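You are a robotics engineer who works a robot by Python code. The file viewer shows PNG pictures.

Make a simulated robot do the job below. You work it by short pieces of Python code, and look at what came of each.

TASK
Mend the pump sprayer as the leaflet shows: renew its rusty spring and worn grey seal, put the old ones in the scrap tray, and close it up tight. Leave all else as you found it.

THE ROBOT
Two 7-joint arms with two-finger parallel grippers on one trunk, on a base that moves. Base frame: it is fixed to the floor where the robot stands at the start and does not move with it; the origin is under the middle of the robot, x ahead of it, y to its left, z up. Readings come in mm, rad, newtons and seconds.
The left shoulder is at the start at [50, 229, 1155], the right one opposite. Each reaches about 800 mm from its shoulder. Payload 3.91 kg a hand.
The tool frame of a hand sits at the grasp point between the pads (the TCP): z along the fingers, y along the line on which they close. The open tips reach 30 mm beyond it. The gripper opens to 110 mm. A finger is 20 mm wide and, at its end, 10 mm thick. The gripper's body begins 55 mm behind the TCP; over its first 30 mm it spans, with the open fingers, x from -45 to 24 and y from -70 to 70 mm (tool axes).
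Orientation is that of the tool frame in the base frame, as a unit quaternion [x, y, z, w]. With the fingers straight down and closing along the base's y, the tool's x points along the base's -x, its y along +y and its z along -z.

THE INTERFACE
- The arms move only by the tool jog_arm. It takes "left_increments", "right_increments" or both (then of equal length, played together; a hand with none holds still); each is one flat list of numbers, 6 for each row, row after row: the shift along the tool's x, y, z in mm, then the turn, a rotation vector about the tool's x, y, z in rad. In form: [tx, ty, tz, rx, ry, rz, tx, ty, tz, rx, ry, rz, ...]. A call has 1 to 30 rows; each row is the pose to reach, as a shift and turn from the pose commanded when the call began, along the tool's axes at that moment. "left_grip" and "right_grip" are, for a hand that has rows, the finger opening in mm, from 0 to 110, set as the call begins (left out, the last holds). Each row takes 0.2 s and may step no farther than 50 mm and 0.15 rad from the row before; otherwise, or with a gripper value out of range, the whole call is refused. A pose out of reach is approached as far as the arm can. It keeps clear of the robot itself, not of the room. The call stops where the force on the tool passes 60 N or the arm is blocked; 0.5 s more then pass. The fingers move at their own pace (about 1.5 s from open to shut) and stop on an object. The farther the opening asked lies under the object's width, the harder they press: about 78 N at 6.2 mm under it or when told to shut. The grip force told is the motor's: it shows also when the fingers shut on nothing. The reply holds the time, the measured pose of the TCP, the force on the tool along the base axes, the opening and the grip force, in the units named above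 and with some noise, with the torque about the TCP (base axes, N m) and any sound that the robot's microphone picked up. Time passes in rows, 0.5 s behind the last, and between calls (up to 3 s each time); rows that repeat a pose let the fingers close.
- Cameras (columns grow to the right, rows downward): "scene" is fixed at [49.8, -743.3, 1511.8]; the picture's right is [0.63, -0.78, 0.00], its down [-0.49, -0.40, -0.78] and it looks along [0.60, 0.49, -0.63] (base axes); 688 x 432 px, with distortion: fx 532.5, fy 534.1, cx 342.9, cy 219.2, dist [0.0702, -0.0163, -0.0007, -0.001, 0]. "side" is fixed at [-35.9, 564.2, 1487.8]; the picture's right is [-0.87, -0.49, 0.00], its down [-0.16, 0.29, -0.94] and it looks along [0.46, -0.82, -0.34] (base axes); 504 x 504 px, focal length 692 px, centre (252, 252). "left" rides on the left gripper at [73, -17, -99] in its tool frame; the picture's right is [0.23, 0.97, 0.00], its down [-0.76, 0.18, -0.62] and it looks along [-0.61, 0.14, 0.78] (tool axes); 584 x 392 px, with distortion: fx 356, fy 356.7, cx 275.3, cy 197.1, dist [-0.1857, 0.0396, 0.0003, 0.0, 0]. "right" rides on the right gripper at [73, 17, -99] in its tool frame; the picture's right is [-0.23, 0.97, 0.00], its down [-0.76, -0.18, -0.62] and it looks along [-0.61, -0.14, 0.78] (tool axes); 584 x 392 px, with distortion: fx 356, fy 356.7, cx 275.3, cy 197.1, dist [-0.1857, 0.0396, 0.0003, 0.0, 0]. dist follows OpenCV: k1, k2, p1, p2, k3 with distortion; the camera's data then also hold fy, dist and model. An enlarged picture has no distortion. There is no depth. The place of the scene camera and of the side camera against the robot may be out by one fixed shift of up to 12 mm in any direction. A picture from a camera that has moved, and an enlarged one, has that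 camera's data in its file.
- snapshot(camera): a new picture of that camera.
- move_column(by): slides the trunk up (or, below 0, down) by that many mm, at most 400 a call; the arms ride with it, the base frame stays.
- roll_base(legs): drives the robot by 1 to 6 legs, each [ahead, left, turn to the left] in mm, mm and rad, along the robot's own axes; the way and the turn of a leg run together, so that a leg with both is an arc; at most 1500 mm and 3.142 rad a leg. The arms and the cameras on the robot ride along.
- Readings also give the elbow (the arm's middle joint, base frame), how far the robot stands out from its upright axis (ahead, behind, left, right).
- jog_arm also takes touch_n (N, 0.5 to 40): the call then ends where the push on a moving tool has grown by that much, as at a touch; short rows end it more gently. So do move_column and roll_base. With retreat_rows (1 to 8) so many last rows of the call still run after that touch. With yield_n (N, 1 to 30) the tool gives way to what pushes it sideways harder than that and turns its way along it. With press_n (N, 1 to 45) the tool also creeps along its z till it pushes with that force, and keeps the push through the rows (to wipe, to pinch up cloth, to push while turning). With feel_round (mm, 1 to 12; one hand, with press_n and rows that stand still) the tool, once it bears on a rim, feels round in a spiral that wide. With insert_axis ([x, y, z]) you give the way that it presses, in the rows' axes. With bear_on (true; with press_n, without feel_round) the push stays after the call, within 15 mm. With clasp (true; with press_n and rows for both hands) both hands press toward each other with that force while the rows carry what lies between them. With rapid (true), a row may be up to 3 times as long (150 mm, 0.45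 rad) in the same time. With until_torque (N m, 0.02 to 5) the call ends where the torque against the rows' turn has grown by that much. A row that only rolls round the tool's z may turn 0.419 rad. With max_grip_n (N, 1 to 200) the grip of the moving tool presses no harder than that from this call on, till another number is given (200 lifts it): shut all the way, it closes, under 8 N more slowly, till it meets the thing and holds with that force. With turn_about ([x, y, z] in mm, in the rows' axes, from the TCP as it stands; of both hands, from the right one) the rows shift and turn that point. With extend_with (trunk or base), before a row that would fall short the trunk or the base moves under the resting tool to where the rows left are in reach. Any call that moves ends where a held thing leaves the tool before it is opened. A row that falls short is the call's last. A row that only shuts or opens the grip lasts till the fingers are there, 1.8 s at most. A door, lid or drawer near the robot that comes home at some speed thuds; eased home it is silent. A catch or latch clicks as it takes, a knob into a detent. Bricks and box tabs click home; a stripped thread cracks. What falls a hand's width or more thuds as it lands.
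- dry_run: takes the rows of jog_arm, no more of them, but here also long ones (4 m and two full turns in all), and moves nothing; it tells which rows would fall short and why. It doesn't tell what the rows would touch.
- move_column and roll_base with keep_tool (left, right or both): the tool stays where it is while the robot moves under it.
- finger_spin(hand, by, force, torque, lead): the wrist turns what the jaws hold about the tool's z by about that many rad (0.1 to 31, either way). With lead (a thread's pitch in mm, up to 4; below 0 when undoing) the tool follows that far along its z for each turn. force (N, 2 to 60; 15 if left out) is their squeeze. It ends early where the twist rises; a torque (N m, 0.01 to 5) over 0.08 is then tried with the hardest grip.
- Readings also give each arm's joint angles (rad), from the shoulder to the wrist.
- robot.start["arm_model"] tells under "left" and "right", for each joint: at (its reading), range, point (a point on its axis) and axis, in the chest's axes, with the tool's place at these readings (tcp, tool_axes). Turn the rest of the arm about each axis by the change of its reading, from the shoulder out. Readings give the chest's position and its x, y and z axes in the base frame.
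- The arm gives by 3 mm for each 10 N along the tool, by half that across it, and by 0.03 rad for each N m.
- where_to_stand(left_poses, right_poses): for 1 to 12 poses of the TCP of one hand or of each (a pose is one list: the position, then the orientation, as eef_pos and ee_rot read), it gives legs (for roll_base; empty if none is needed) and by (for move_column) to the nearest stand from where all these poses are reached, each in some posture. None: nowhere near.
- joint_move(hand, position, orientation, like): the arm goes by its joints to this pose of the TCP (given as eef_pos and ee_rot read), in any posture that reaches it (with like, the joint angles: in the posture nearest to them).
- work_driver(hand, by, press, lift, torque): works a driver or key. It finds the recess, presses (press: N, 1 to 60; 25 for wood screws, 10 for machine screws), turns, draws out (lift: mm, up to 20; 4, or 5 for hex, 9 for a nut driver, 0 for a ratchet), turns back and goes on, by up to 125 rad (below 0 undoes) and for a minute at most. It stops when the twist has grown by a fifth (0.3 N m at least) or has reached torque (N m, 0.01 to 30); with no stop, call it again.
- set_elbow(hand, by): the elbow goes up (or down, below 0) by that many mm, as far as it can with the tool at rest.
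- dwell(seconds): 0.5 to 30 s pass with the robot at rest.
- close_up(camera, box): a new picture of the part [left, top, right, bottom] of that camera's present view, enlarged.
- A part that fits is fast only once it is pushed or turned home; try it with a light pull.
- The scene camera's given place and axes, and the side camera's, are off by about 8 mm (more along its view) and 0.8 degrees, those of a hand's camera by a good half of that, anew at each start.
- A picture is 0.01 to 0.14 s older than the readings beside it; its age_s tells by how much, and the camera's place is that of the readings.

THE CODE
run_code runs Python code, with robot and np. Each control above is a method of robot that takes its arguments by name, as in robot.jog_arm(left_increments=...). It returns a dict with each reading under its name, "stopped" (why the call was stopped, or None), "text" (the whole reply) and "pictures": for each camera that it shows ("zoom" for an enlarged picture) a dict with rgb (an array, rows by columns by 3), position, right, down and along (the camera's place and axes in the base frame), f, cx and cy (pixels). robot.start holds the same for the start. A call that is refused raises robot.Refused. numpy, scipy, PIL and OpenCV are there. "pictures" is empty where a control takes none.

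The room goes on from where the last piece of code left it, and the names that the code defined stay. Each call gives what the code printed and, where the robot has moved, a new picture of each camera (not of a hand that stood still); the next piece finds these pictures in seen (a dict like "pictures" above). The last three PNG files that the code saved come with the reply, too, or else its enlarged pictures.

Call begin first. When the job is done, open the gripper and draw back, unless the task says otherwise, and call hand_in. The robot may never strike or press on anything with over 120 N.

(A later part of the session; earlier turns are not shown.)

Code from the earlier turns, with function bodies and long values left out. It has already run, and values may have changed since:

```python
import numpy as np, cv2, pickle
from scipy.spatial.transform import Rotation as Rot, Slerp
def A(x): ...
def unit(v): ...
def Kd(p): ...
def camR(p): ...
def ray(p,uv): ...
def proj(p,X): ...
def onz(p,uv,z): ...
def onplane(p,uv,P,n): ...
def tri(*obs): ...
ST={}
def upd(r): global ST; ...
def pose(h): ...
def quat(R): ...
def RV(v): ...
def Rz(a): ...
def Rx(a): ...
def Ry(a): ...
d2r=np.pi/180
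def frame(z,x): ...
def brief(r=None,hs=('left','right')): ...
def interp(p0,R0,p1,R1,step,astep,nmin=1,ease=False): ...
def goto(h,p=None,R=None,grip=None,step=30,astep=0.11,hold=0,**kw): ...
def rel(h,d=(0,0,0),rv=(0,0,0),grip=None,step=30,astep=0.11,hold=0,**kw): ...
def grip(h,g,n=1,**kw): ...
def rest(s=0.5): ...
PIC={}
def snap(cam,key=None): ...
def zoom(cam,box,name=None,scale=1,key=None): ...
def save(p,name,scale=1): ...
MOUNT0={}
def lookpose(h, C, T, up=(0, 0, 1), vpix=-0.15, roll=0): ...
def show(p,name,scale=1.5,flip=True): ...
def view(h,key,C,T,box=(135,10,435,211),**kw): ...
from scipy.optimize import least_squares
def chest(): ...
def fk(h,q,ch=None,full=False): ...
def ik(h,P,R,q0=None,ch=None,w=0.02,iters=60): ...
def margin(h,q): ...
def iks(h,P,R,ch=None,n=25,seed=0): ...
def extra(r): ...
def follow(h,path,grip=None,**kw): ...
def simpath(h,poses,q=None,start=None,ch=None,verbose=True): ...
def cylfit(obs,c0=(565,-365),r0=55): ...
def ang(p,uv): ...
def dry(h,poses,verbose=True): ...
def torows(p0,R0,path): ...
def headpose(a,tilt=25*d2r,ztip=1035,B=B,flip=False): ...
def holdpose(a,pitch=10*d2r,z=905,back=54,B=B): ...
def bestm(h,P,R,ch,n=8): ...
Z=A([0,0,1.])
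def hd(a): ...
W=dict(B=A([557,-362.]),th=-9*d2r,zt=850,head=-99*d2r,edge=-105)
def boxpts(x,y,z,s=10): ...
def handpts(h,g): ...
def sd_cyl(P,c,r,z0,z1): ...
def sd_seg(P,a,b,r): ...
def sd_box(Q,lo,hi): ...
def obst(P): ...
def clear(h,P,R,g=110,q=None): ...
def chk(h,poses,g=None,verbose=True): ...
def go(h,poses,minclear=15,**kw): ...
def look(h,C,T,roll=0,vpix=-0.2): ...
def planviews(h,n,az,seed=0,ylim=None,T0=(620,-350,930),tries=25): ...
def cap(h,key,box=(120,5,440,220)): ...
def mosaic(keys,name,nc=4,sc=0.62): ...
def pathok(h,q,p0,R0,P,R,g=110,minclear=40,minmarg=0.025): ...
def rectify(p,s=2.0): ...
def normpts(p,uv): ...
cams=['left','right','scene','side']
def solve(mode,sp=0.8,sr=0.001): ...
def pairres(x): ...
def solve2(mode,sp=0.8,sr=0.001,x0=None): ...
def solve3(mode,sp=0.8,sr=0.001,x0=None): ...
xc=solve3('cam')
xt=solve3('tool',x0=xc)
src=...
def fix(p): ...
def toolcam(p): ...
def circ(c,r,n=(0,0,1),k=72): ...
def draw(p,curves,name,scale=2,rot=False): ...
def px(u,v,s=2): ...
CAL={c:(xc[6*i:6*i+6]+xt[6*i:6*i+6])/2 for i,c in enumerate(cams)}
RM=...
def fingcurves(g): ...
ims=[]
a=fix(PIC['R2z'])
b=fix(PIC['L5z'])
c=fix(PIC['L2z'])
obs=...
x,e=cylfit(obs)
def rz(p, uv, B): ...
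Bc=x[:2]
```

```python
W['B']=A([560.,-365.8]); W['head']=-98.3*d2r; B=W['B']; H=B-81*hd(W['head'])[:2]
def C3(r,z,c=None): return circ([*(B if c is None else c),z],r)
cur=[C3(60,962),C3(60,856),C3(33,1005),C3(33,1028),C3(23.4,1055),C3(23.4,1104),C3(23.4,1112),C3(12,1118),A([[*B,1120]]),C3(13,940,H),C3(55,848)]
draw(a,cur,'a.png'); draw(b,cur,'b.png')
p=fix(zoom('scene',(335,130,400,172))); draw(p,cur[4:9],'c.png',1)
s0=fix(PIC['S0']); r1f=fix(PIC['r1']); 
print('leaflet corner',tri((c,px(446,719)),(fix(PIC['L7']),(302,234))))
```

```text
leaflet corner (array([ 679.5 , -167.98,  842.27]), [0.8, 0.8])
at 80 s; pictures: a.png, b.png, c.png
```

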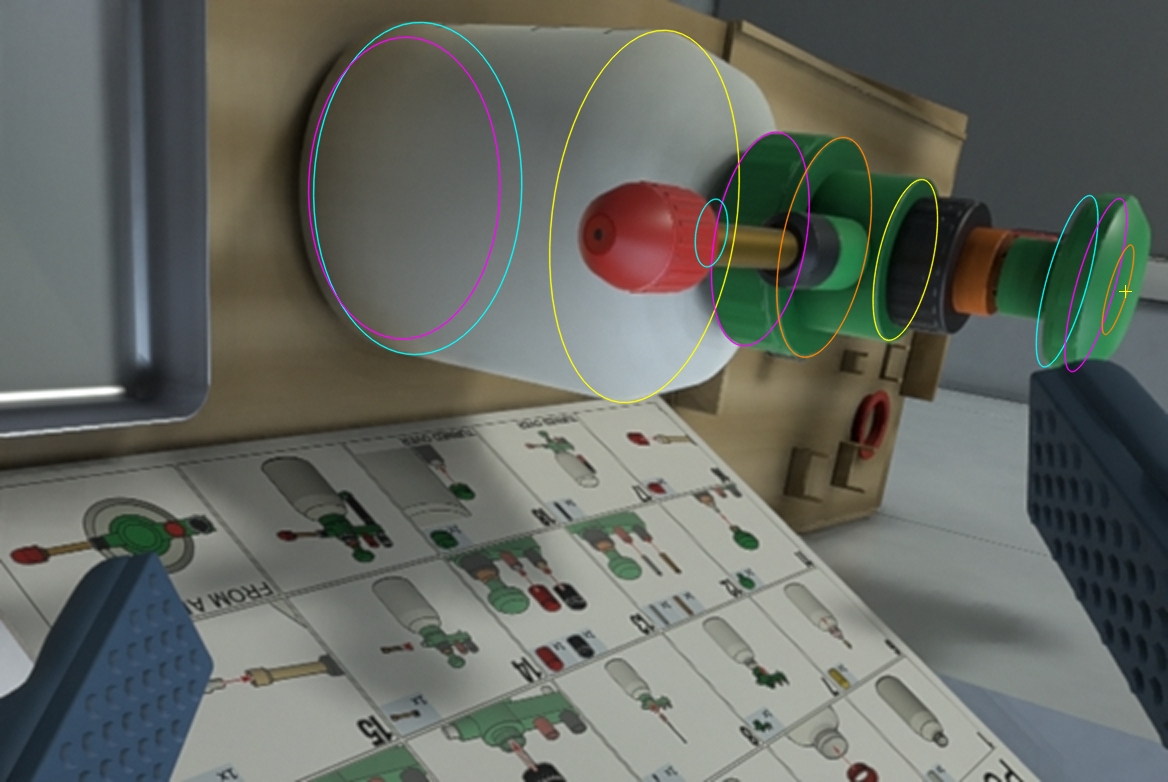

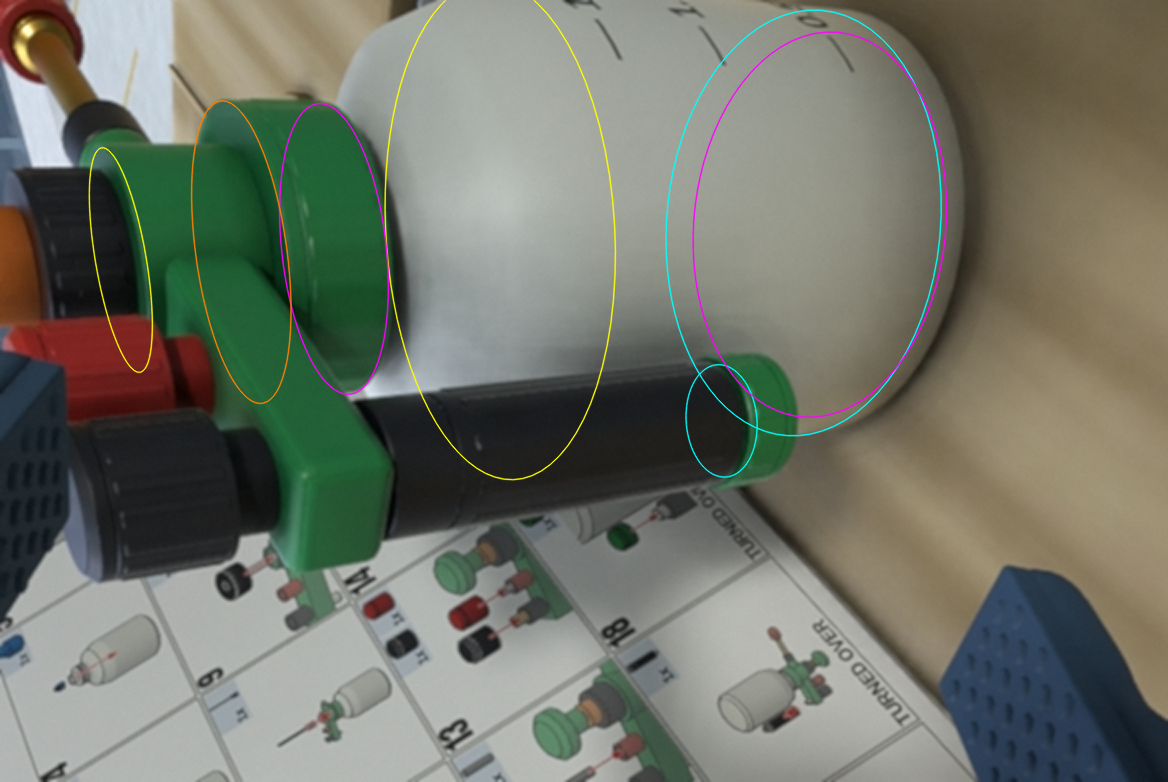

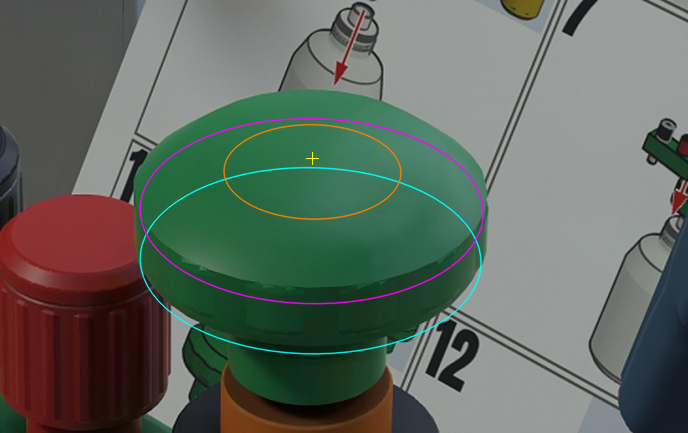

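```python
W['zt']=840
exec(open('h8.py').read().split('def obst(P):')[0].split("def boxpts")[0].replace("W=dict","_W=dict"))
src=r'''
def obst(P):
    B=W['B']; B3=A([*B,0]); Q=(P-A([560,-365.8,0]))@Rz(W['th']); zt=W['zt']; o={}
    o['table']=np.minimum(sd_box(Q,(-108,-720,0),(400,720,zt)),np.minimum(sd_box(Q,(-105,232,0),(200,640,zt+8)),sd_box(Q,(-105,-660,0),(200,-232,zt+8))))
    o['fence']=np.minimum(sd_box(Q,(-15,228,0),(105,248,zt+32)),sd_box(Q,(-15,-255,0),(105,-230,zt+32)))
    if W.get('tray',True): o['tray']=sd_box(Q,(-85,-230,0),(70,-115,zt+30))
    o['wall']=345-Q[:,0]
    a=np.arctan2(175,250); L=(Q-A([85,0,zt]))@Ry(a)
    o['leaf']=sd_box(L,(0,-225,0),(100,225,315))
    o['bottle']=np.minimum(sd_cyl(P,B,60,0,975),sd_cyl(P,B,52,0,1003))
    if W['head'] is not None:
        l=hd(W['head'])
        o['collar']=sd_cyl(P,B,33,0,1028)
        o['knob']=sd_cyl(P,B,24,1000,1123)
        o['lance']=sd_seg(P,B3+Z*1042,B3+Z*1042+l*140,14)
        o['handle']=np.minimum(sd_cyl(P,B3-l*81,15,928,1086),np.minimum(sd_cyl(P,B3-l*47,13,1030,1086),sd_seg(P,B3+Z*1043,B3+Z*1043-l*85,13)))
    else: o['neck']=sd_cyl(P,B,W.get('neckr',29),0,W.get('neckz',1040))
    for k in W.get('skip',()): o.pop(k,None)
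    return o
def holdpose(a,back,z=897,pitch=0):
    zz=hd(a)*np.cos(pitch)-Z*np.sin(pitch); R=frame(zz,Z)
    return A([*W['B'],z])-zz*back,R
'''
open('h11.py','w').write(src); exec(src)
aH=-42*d2r
for s in iks('left',*holdpose(aH,56))[:6]: print(round(s[0],2),s[1],s[2].round())
Pp,Rp=holdpose(aH,115)
path=[((520,-150,1060),frame((0.45,-0.7,-0.55),Z)),(Pp+A([20,20,70]),frame((0.72,-0.65,-0.2),Z)),(Pp,Rp),holdpose(aH,60)]
chk('left',path); dry('left',path)
```

```text
0.47 [ 0.3   0.6  -1.15  2.05 -1.01 -0.61 -1.63] [300.  89. 904.]
0.47 [-0.02  0.4  -0.77  2.05 -0.77 -0.33 -2.13] [215.  50. 865.]
0.18 [-0.37 -0.23 -0.26  2.05 -2.18  0.49 -1.23] [  90. -115.  869.]
0.08 [-0.13  0.27 -0.63  2.05  2.78  0.23  0.49] [177.  19. 855.]
0.06 [-0.23  0.12 -0.5   2.05 -2.81  0.23 -0.33] [142. -20. 852.]
0.05 [-0.17  0.22 -0.58  2.05 -0.11 -0.22 -2.95] [164.   6. 853.]
  chk [ 520. -150. 1060.] clear 99 fing/handle ikerr 0 [ 1.72  1.49 -1.69  2.44 -1.69  0.6   0.18]
  chk [ 495. -269.  967.] clear 25 fing/handle ikerr 17 [-0.28  0.1  -0.33  2.46 -2.82  0.83 -0.27]
  chk [ 475. -289.  897.] clear 12 body/table ikerr 0 [-0.41  0.23 -0.46  2.19 -2.72  0.17 -0.41]
  chk [ 515. -326.  897.] clear 3 fing/bottle ikerr 0 [-0.25  0.11 -0.48  2.06 -2.74  0.24 -0.41]
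dry: left hand would fall short: row 3, 4, 5 (row 3: joint 4 at its end (1 is at the shoulder); short by 105.0 mm and 0.332 rad; another posture of the arm reaches the last pose; with extend_with the robot looks for a place from which the rows are in reach)
at 80 s; pictures: scene, side
```

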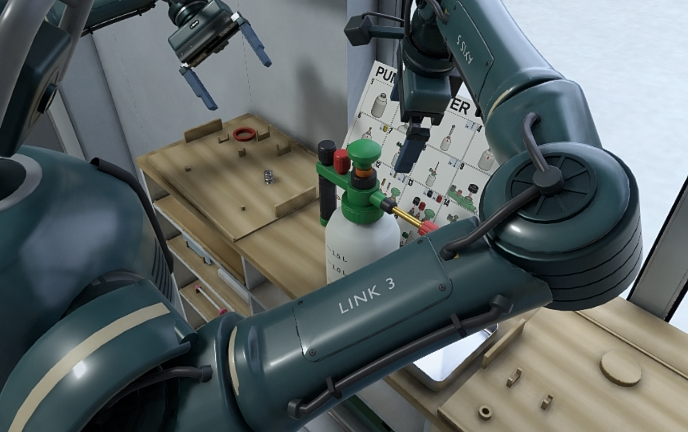

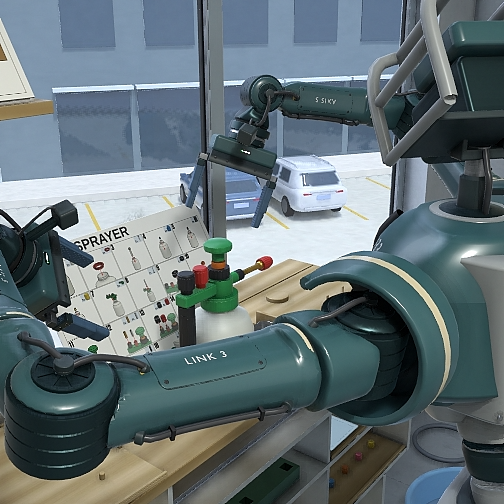

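```python
def lookT(h,T,dist,z,x,uv=(275,125)):
    # tool pose with given axes that shows T at about pixel uv from this distance
    R=frame(z,x); t,Rm=MOUNT0[h]; d=R@Rm@unit([(uv[0]-275)/356,(uv[1]-197)/356,1])
    return A(T)-d*dist-R@t,R
T=(700,40,850)
v1=lookT('left',T,300,(0.35,-0.3,-0.88),(-1,0.2,0))
v2=lookT('left',T,300,(0.5,0.1,-0.85),(-0.3,-1,0))
v3=lookT('left',(690,30,850),280,(0.6,0.0,-0.8),(1,-0.5,0.3))
chk('left',[v1,v2,v3])
for i,v in enumerate([v1,v2,v3]):
    go('left',[v]); cap('left','LB%d'%i)
save(PIC['LB0z'],'a.png',2); save(PIC['LB1z'],'b.png',2); save(PIC['LB2z'],'c.png',2)
```

```text
chk [582.  83. 980.] clear 85 fing/table ikerr 0 [ 1.61  1.63 -1.63  1.94 -1.45  1.08 -2.87]
  chk [616. -39. 989.] clear 82 fing/table ikerr 0 [ 1.6   1.18 -1.62  2.13 -2.1   1.41 -0.65]
  chk [ 640.   17. 1002.] clear 83 fing/table ikerr 0 [ 1.5   1.37 -1.5   2.08 -2.09  1.17  0.48]
LB0 cam-in-tool [  72.8   -17.47 -101.09] cam-in-fk [  74.12  -17.41 -100.22] rot [ 0.5  -2.46  0.01]
LB1 cam-in-tool [  73.02  -16.89 -100.04] cam-in-fk [ 70.22 -16.71 -98.46] rot [ 1.7   1.56 -0.48]
LB2 cam-in-tool [ 73.72 -17.61 -99.6 ] cam-in-fk [ 73.72 -18.32 -99.08] rot [1.4  0.17 0.02]
at 91 s; pictures: scene, left, side, a.png, b.png, c.png
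```

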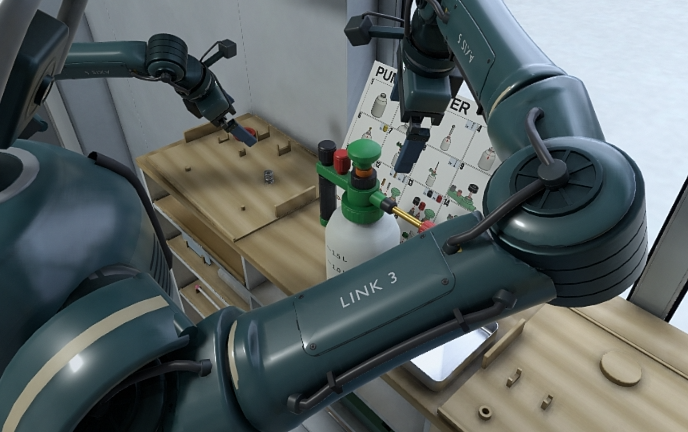

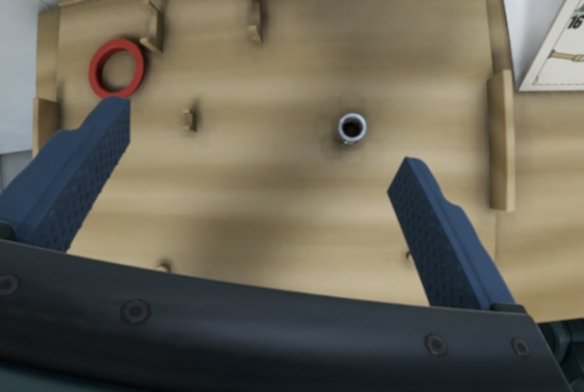

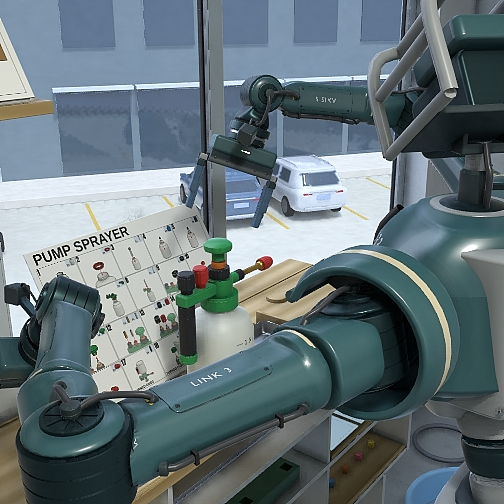

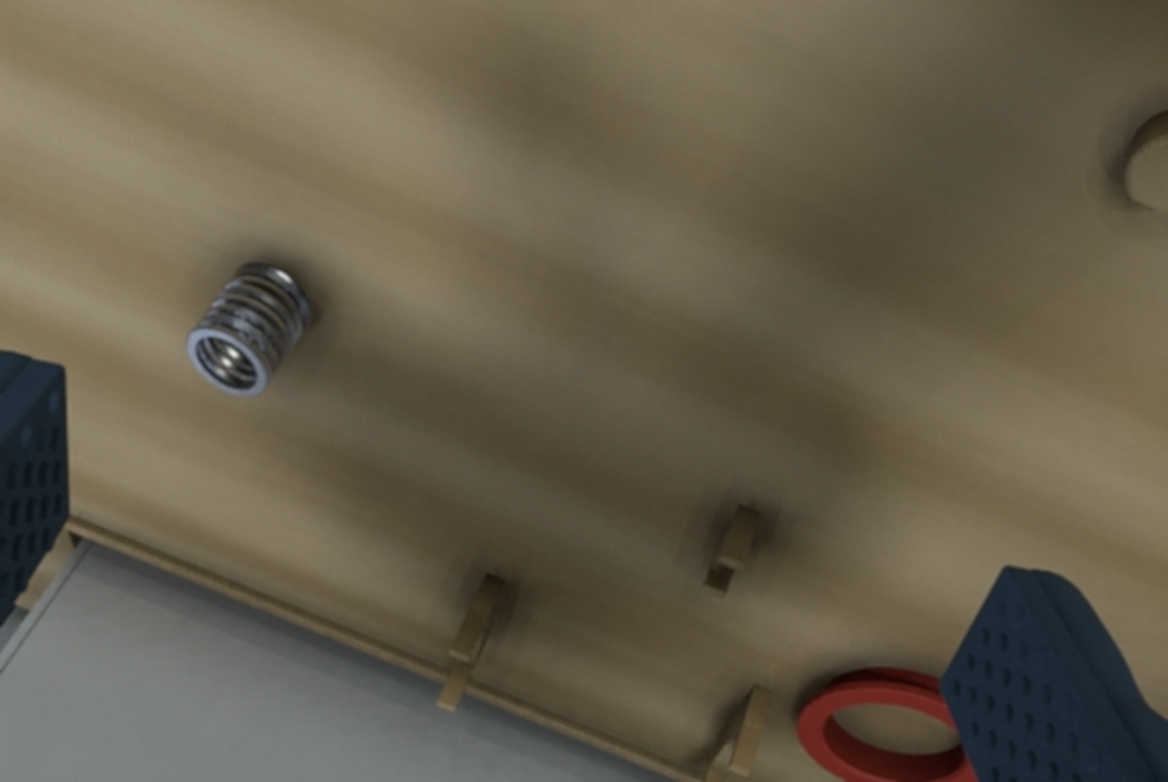

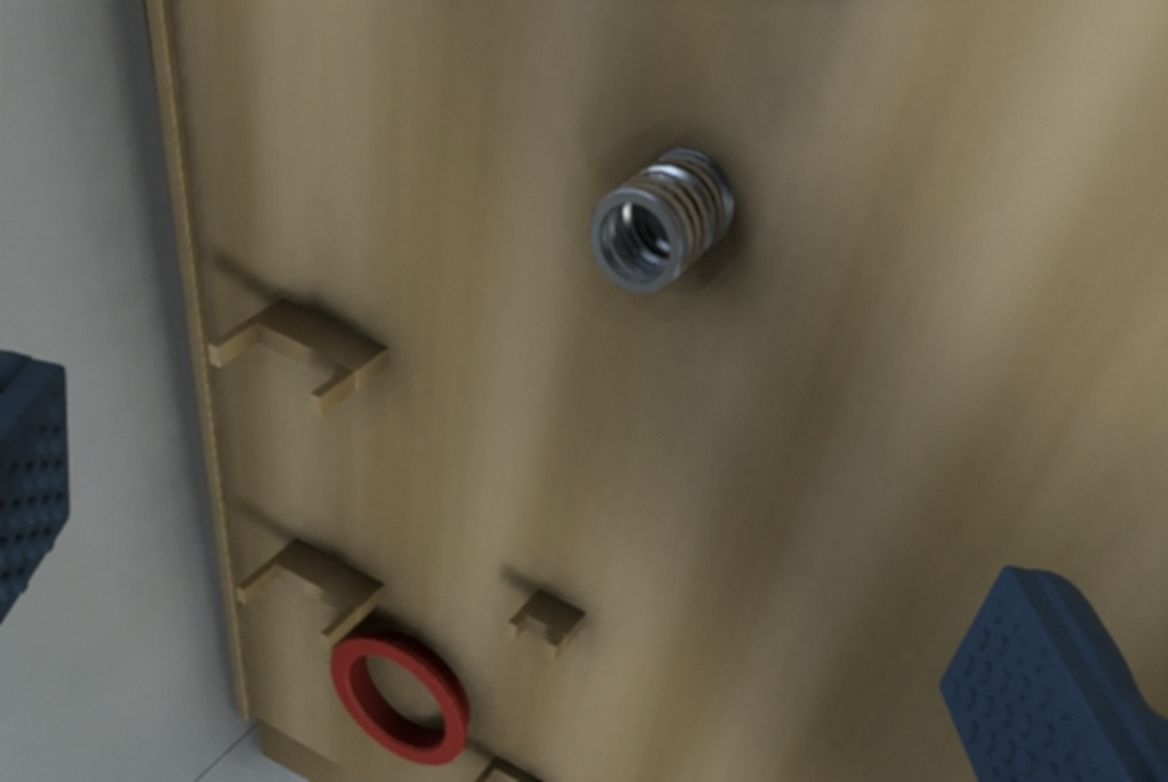

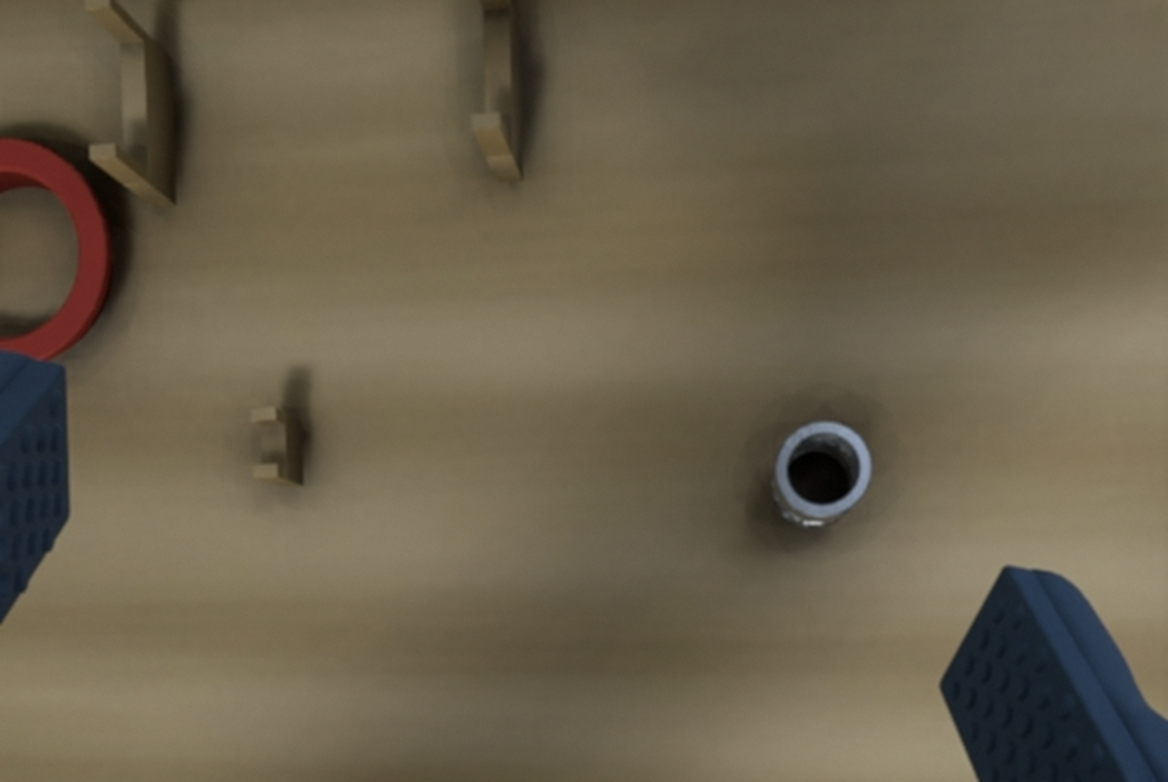

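```python
src=r'''
def circfit(obs,c0,r0,z=None):
    # horizontal circle through edge points seen in one or more pictures
    rs=[ray(p,uv) for p,uv in obs]
    def f(x):
        zz=x[3] if z is None else z
        return [(np.linalg.norm((o+d*(zz-o[2])/d[2])[:2]-x[:2])-x[2]) for o,d in rs]
    s=least_squares(f,[c0[0],c0[1],r0]+([c0[2]] if z is None else [])); return s.x,A(s.fun)
def pts(p,l,s=2): return [(p,px(u,v,s)) for u,v in l]
'''
open('h12.py','w').write(src); exec(src)
a,b,c=[fix(PIC['LB%dz'%i]) for i in range(3)]
print('spring top',tri((a,px(228,362)),(b,px(637,241)),(c,px(823,469))))
print('spring',circfit(pts(a,[(188,347),(245,395),(268,376),(210,327)])+pts(b,[(592,235),(640,292),(683,247),(634,189)])+pts(c,[(776,470),(871,468),(826,421),(820,518)]),(672,-36,875),10))
print('spring inner',circfit(pts(c,[(787,470),(860,469),(824,433),(822,506)]),(672,-36,875),7,z=875))
print('seal',circfit(pts(a,[(797,725),(880,679),(830,690),(825,767)])+pts(b,[(331,665),(365,634),(468,725),(435,764),(370,736),(435,663)])+pts(c,[(10,139),(110,255),(80,176),(75,338)]),(755,135,858),26))
print('cradle1 foot',tri((a,px(503,579)),(b,px(388,348)),(c,px(521,180))),'top',tri((a,px(460,657)),(b,px(317,404)),(c,px(487,121))))
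print('cradle2 foot',tri((a,px(771,690)),(b,px(385,586)),(c,px(176,203))),'top',tri((a,px(739,768)),(b,px(327,638)),(c,px(102,153))))
print('cradle3 foot',tri((a,px(759,510)),(b,px(585,614)),(c,px(302,485))))
print('cr1 far top',tri((a,px(447,706)),(b,px(214,356))), 'cr2 far', tri((b,px(241,594)),(c,px(98,4))))
```

```text
spring top (array([671.22, -28.96, 869.74]), [0.3, 0.5, 0.6])
spring (array([671.15, -28.9 ,   9.74, 869.87]), array([-0.25,  0.1 ,  0.39, -0.34, -0.49,  0.26,  0.35, -0.39, -0.65,  0.51,  0.58, -0.07]))
spring inner (array([670.68, -29.  ,   7.31]), array([-0.04, -0.04,  0.04,  0.04]))
seal (array([764.85, 148.98,  28.21, 854.46]), array([-0.02,  0.43, -1.36,  1.15, -0.41, -0.85, -0.05, -1.05,  1.12,  2.63, -0.52,  0.13, -0.53, -0.66]))
cradle1 foot (array([756.88,  25.35, 843.98]), [2.6, 0.2, 2.6]) top (array([756.09,  25.54, 875.06]), [0.9, 0.6, 0.8])
cradle2 foot (array([772.04, 109.77, 844.03]), [2.4, 0.5, 2.7]) top (array([771.57, 109.34, 873.85]), [0.4, 0.5, 0.1])
cradle3 foot (array([698.66,  92.47, 843.77]), [2.4, 0.2, 2.6])
cr1 far top (array([787.32,  20.45, 875.05]), [0.0, 0.0]) cr2 far (array([802.05, 102.92, 875.13]), [0.0, 0.0])
at 91 s; pictures: none, as the robot has not moved
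```

```python
Pp,Rp=holdpose(aH,100)
path=[((570,-120,960),frame((0.6,-0.4,-0.7),Z)),((505,-250,905),frame((0.66,-0.62,-0.42),Z)),(Pp+A([0,0,5]),holdpose(aH,100,pitch=0.17)[1]),(Pp,Rp),holdpose(aH,60)]
chk('left',path); dry('left',path)
```

```text
chk [ 570. -120.  960.] clear 67 fing/fence ikerr 0 [ 1.18  1.32 -1.43  2.33 -2.36  0.84  0.82]
  chk [ 505. -250.  905.] clear 28 fing/bottle ikerr 0 [-0.19  0.34 -0.37  2.36 -2.82  0.89 -0.05]
  chk [ 486. -299.  902.] clear 23 fing/handle ikerr 0 [-0.37  0.11 -0.42  2.24 -2.83  0.49 -0.36]
  chk [ 486. -299.  897.] clear 12 body/table ikerr 0 [-0.35  0.22 -0.47  2.14 -2.73  0.17 -0.39]
  chk [ 515. -326.  897.] clear 3 fing/bottle ikerr 0 [-0.24  0.13 -0.49  2.04 -2.74  0.21 -0.4 ]
dry: left hand would fall short: row 3, 4 (row 3: the arm would meet the robot's body; short by 11.0 mm and 0.052 rad; another posture of the arm reaches the last pose; with extend_with the robot looks for a place from which the rows are in reach)
at 91 s; pictures: scene, side
```

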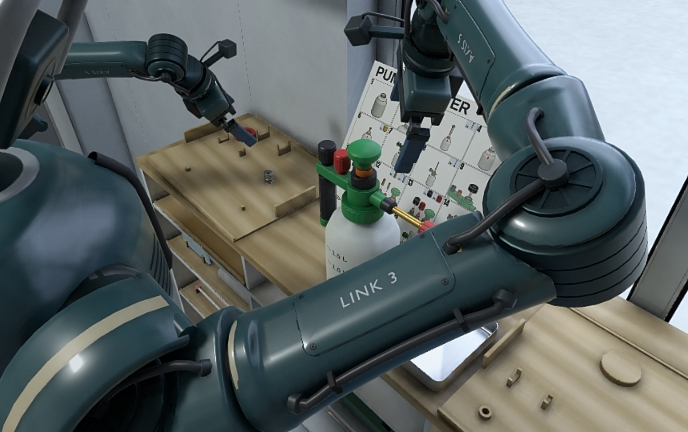

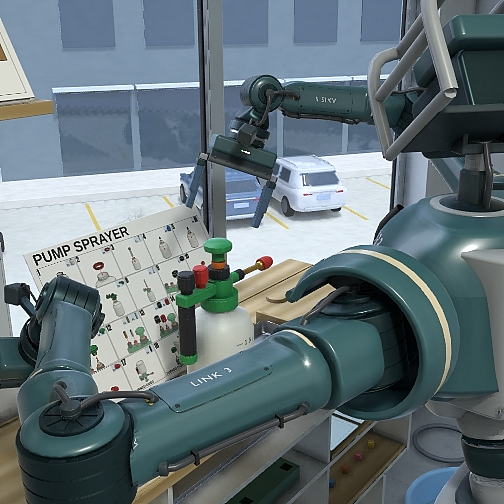

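```python
src=r'''
def jchk(h,q1,g=None,n=25):
    q0=A(ST[h+'_joint angles']); w=(1e9,); g=ST[h+'_finger_gap'] if g is None else g; PP=[]
    for t in np.linspace(0,1,n):
        q=q0+(A(q1)-q0)*t; P,R=fk(h,q); w=min(w,clear(h,P,R,g,q)[0]); PP.append(P)
    PP=A(PP); print('  jchk clear %.0f %s/%s'%w,'tcp box',PP.min(0).round(),PP.max(0).round()); return w[0]
def jmove(h,P,R,like,minclear=40):
    q,e,ea,pts=ik(h,P,R,like); print('  q',q,'err %.1f'%e,'el',pts[3].round())
    if e>1 or jchk(h,q)<minclear: raise RuntimeError('jmove unsafe')
    r=upd(robot.joint_move(hand=h,position=[float(x) for x in P],orientation=quat(R),like=[float(x) for x in q])); print('  ',r['stopped'],extra(r)); return r
'''
open('h13.py','w').write(src); exec(src)
print(ST['left_joint angles'])
Pm,Rm=A([560,-90,1020]),frame((0.88,-0.47,-0.05),Z)
q,e,ea,pts=ik('left',Pm,Rm,[0.6,0.7,-1.15,2.2,-1.0,-0.6,-1.6]); print(q,e,pts[3],pts[5]); jchk('left',q)
simpath('left',[((510,-220,930),frame((0.78,-0.62,0),Z)),(Pp,Rp),holdpose(aH,56)],q=q)
```

```text
[1.361, 1.372, -1.365, 2.08, -2.112, 1.182, 0.475]
[ 0.34  1.52 -0.93  2.43 -0.84 -0.68 -1.1 ] 7.896862241721601e-05 [ 256.27  245.33 1135.94] [ 392.63   -0.59 1029.5 ]
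  jchk clear 71 fing/fence tcp box [ 547. -151.  975.] [ 638.   15. 1031.]
  sim [ 510. -220.  930.] err 0.0 marg 0.09 [ 0.26  0.99 -1.13  2.27 -1.12 -0.67 -1.35] el [280. 182. 986.] wr [ 361. -102.  930.]
  sim [ 486. -299.  897.] err 0.0 marg 0.28 [ 0.27  0.72 -1.23  2.14 -1.14 -0.68 -1.5 ] el [288. 122. 928.] wr [ 345. -172.  897.]
  sim [ 518. -328.  897.] err 0.0 marg 0.43 [ 0.36  0.62 -1.22  2.03 -1.05 -0.65 -1.55] el [311.  91. 918.] wr [ 377. -201.  897.]
at 91 s; pictures: none, as the robot has not moved
```

```python
jmove('left',Pm,Rm,q); brief(hs=['left'])
go('left',[((510,-220,930),frame((0.78,-0.62,0),Z)),(Pp,Rp)],minclear=10,step=20)
rest(); goto('left',Pp,Rp); rest(); brief(hs=['left'])
p=fix(snap('left')); draw(p,[C3(60,897),C3(60,850),C3(60,962)],'a.png')
```

```text
q [ 0.34  1.52 -0.93  2.43 -0.84 -0.68 -1.1 ] err 0.0 el [ 256.  245. 1136.]
  jchk clear 71 fing/fence tcp box [ 547. -151.  975.] [ 638.   15. 1031.]
   None []
left p [ 560.4  -90.5 1020.2] z [0.882, -0.469, -0.051] x [0.043, -0.028, 0.999] F [ 0.1 -0.3 -0.7] T [-0.02  0.01 -0.03] gap 110.0 gf 0.0 q [ 0.56  1.52 -1.14  2.44 -0.83 -0.69 -1.11] el [ 259.  248. 1138.]
t 94.0 stopped None chest [ 104.3 -275.  1159.4] []
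left p [ 485.  -299.2  896.5] z [0.747, -0.665, -0.001] x [-0.001, -0.001, 1.0] F [ 0.  -0.1 -1. ] T [-0.01  0.01  0.  ] gap 110.0 gf 0.1 q [ 0.4   0.74 -1.38  2.14 -1.13 -0.79 -1.45] el [315. 121. 940.]
t 99.2 stopped None chest [ 106.9 -274.8 1159.7] []
at 99 s; pictures: scene, left, side, a.png
```

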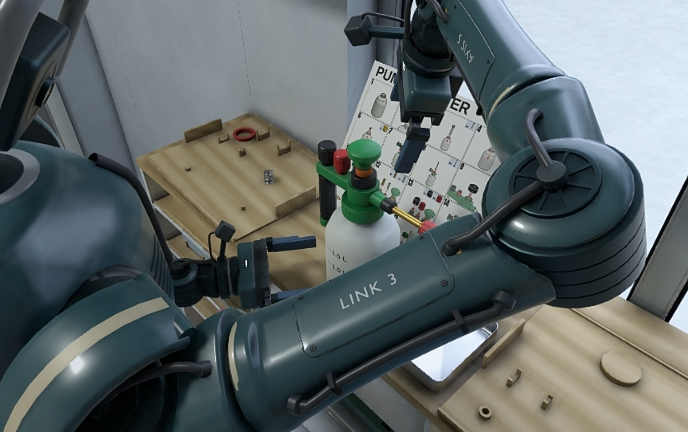

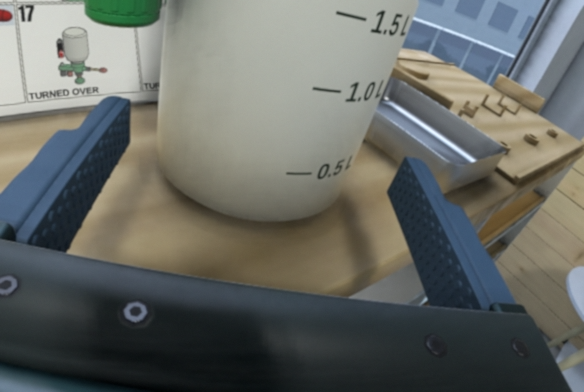

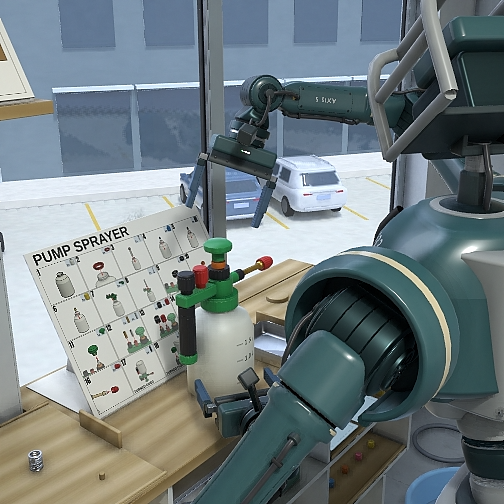

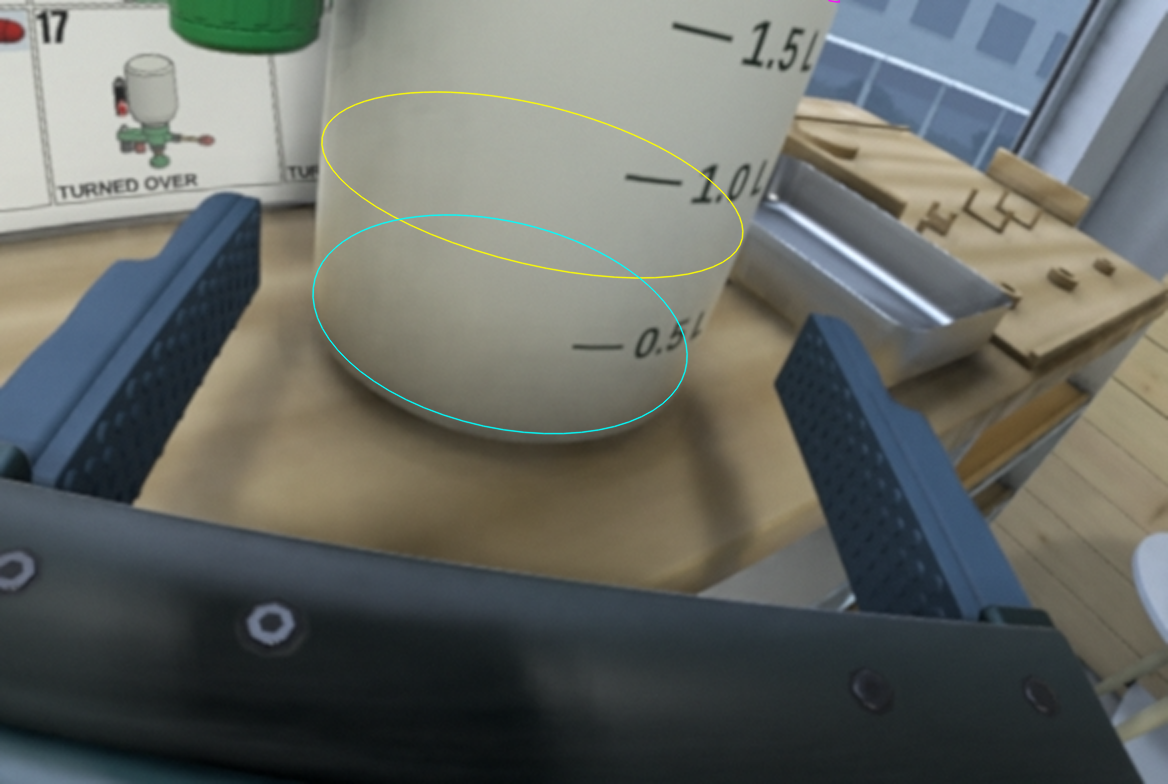

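```python
goto('left',*holdpose(aH,64),step=10); rest(); goto('left',*holdpose(aH,64))
r=goto('left',*holdpose(aH,55),step=1.5,touch_n=2); brief(hs=['left'])
P,R=pose('left'); print('axis in tool',R.T@(A([*B,P[2]])-P))
grip('left',102.5,n=5); rest(); brief()
p=fix(snap('left')); draw(p,[C3(60,897),C3(60,850),C3(60,962)],'a.png',1.5)
```

```text
left p [ 517.6 -329.3  897.1] z [0.743, -0.669, -0.001] x [-0.001, -0.001, 1.0] F [-0.2 -0.2  0.7] T [-0.01  0.04 -0.03] gap 110.0 gf 0.1 q [ 0.48  0.64 -1.36  2.03 -1.04 -0.74 -1.48] el [335.  95. 931.]
t 103.8 stopped None chest [ 106.9 -274.8 1159.7] ["left joints allow a turn about the tool's z of: [2.094, -4.538]"]
axis in tool [ 0.03 -1.27 55.93]
  ! left None ["left joints allow a turn about the tool's z of: [2.094, -4.538]"]
left p [ 517.4 -329.1  896.9] z [0.742, -0.67, 0.0] x [0.0, 0.0, 1.0] F [ 0.2 -0.3  0.7] T [-0.01 -0.01 -0.01] gap 102.9 gf 0.0 q [ 0.48  0.64 -1.36  2.03 -1.04 -0.74 -1.48] el [335.  95. 931.]
right p [ 573.4 -420.5 1173.3] z [0.166, 0.341, -0.925] x [-0.662, 0.734, 0.152] F [-0.7 -0.9 -0.3] T [-0.01  0.01  0.01] gap 110.0 gf 0.0 q [ 2.12  0.57 -1.74  1.56 -1.    1.33 -1.45] el [ 331. -691. 1299.]
t 105.9 stopped None chest [ 107.  -274.8 1159.7] []
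at 106 s; pictures: scene, left, side, a.png
```

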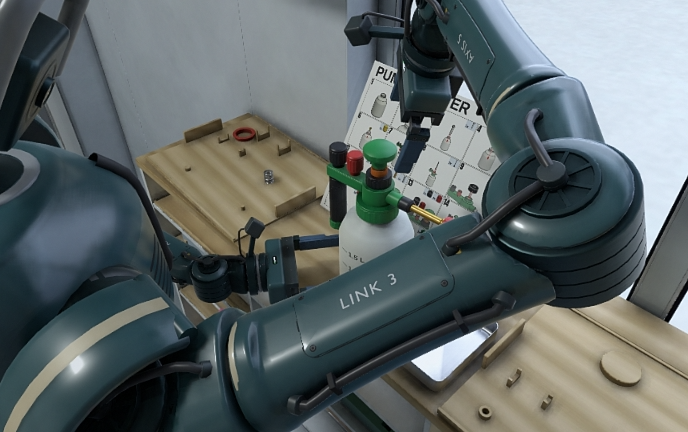

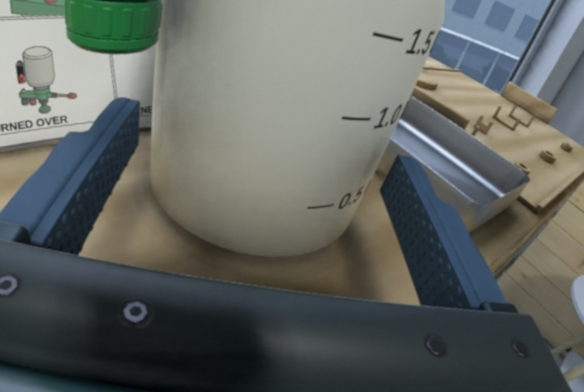

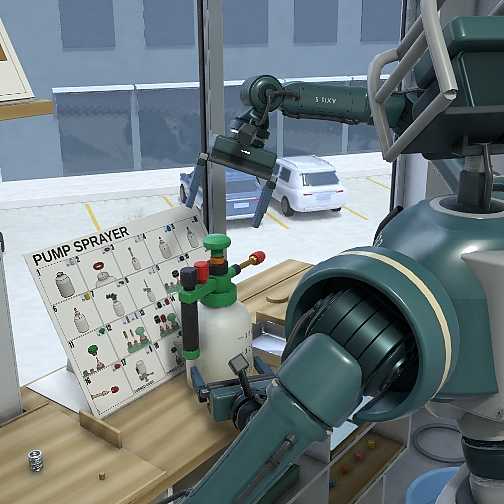

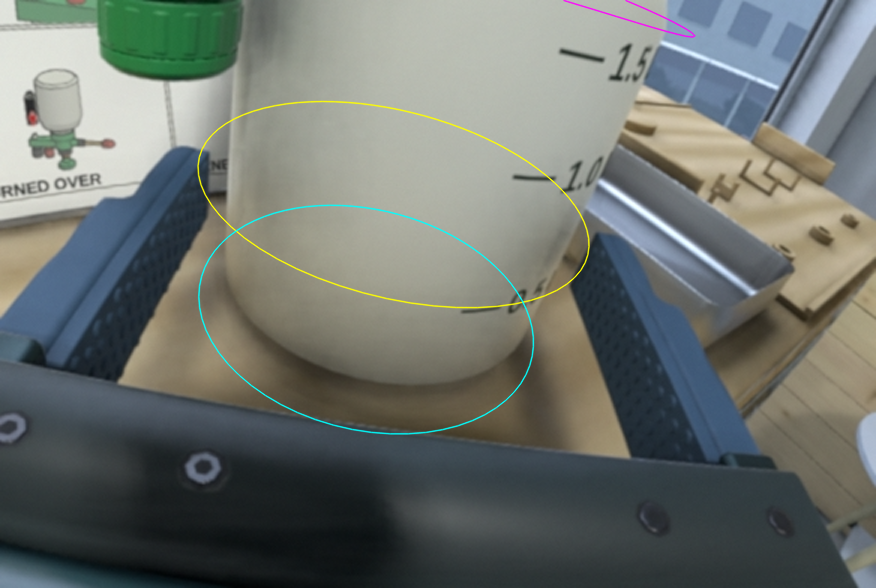

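```python
grip('left',110,n=2)
W['B']=A([575,-379.]); W['head']=-90*d2r
v=lookT('right',(575,-379,1040),260,(0,0.25,-0.97),(0.16,-1,0))
P,R=pose('right')
Rv=frame((0,0,-1),hd(60*d2r))
path=[(A([560,-440,1200]),frame((0,0,-1),hd(100*d2r))),(A([560,-450,1200]),frame((0,0,-1),hd(10*d2r))),(A([565,-470,1180]),frame((0,0.1,-1),hd(-90*d2r)))]
chk('right',path); go('right',path); rest(); brief(hs=['right'])
a=fix(zoom('right',(130,0,430,201),'a.png',2,key='m1')); b=fix(zoom('left',(50,0,460,275),'b.png',2,key='m2')); c=fix(zoom('scene',(300,125,480,320),'c.png',1.6,key='m3'))
```

```text
! left None ["left joints allow a turn about the tool's z of: [2.094, -4.538]"]
  chk [ 560. -440. 1200.] clear 46 fing/knob ikerr 0 [ 2.28  0.37 -1.9   1.36 -0.92  1.67 -0.98]
  chk [ 560. -450. 1200.] clear 47 fing/knob ikerr 0 [ 2.45  0.31 -2.19  1.37 -0.72  1.54  0.46]
  chk [ 565. -470. 1180.] clear 40 fing/knob ikerr 0 [ 2.58  0.24 -2.54  1.41 -0.4   1.34  1.95]
right p [ 566.2 -470.2 1179.7] z [0.005, 0.102, -0.995] x [0.005, -0.995, -0.102] F [-0.2  0.2  0.5] T [-0.03 -0.01  0.02] gap 110.0 gf 0.0 q [ 2.41  0.41 -2.2   1.41 -0.72  1.47  2.15] el [ 308. -645. 1365.]
t 115.8 stopped None chest [ 104.9 -275.  1159.1] []
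at 116 s; pictures: scene, right, left, side, a.png, b.png, c.png
```

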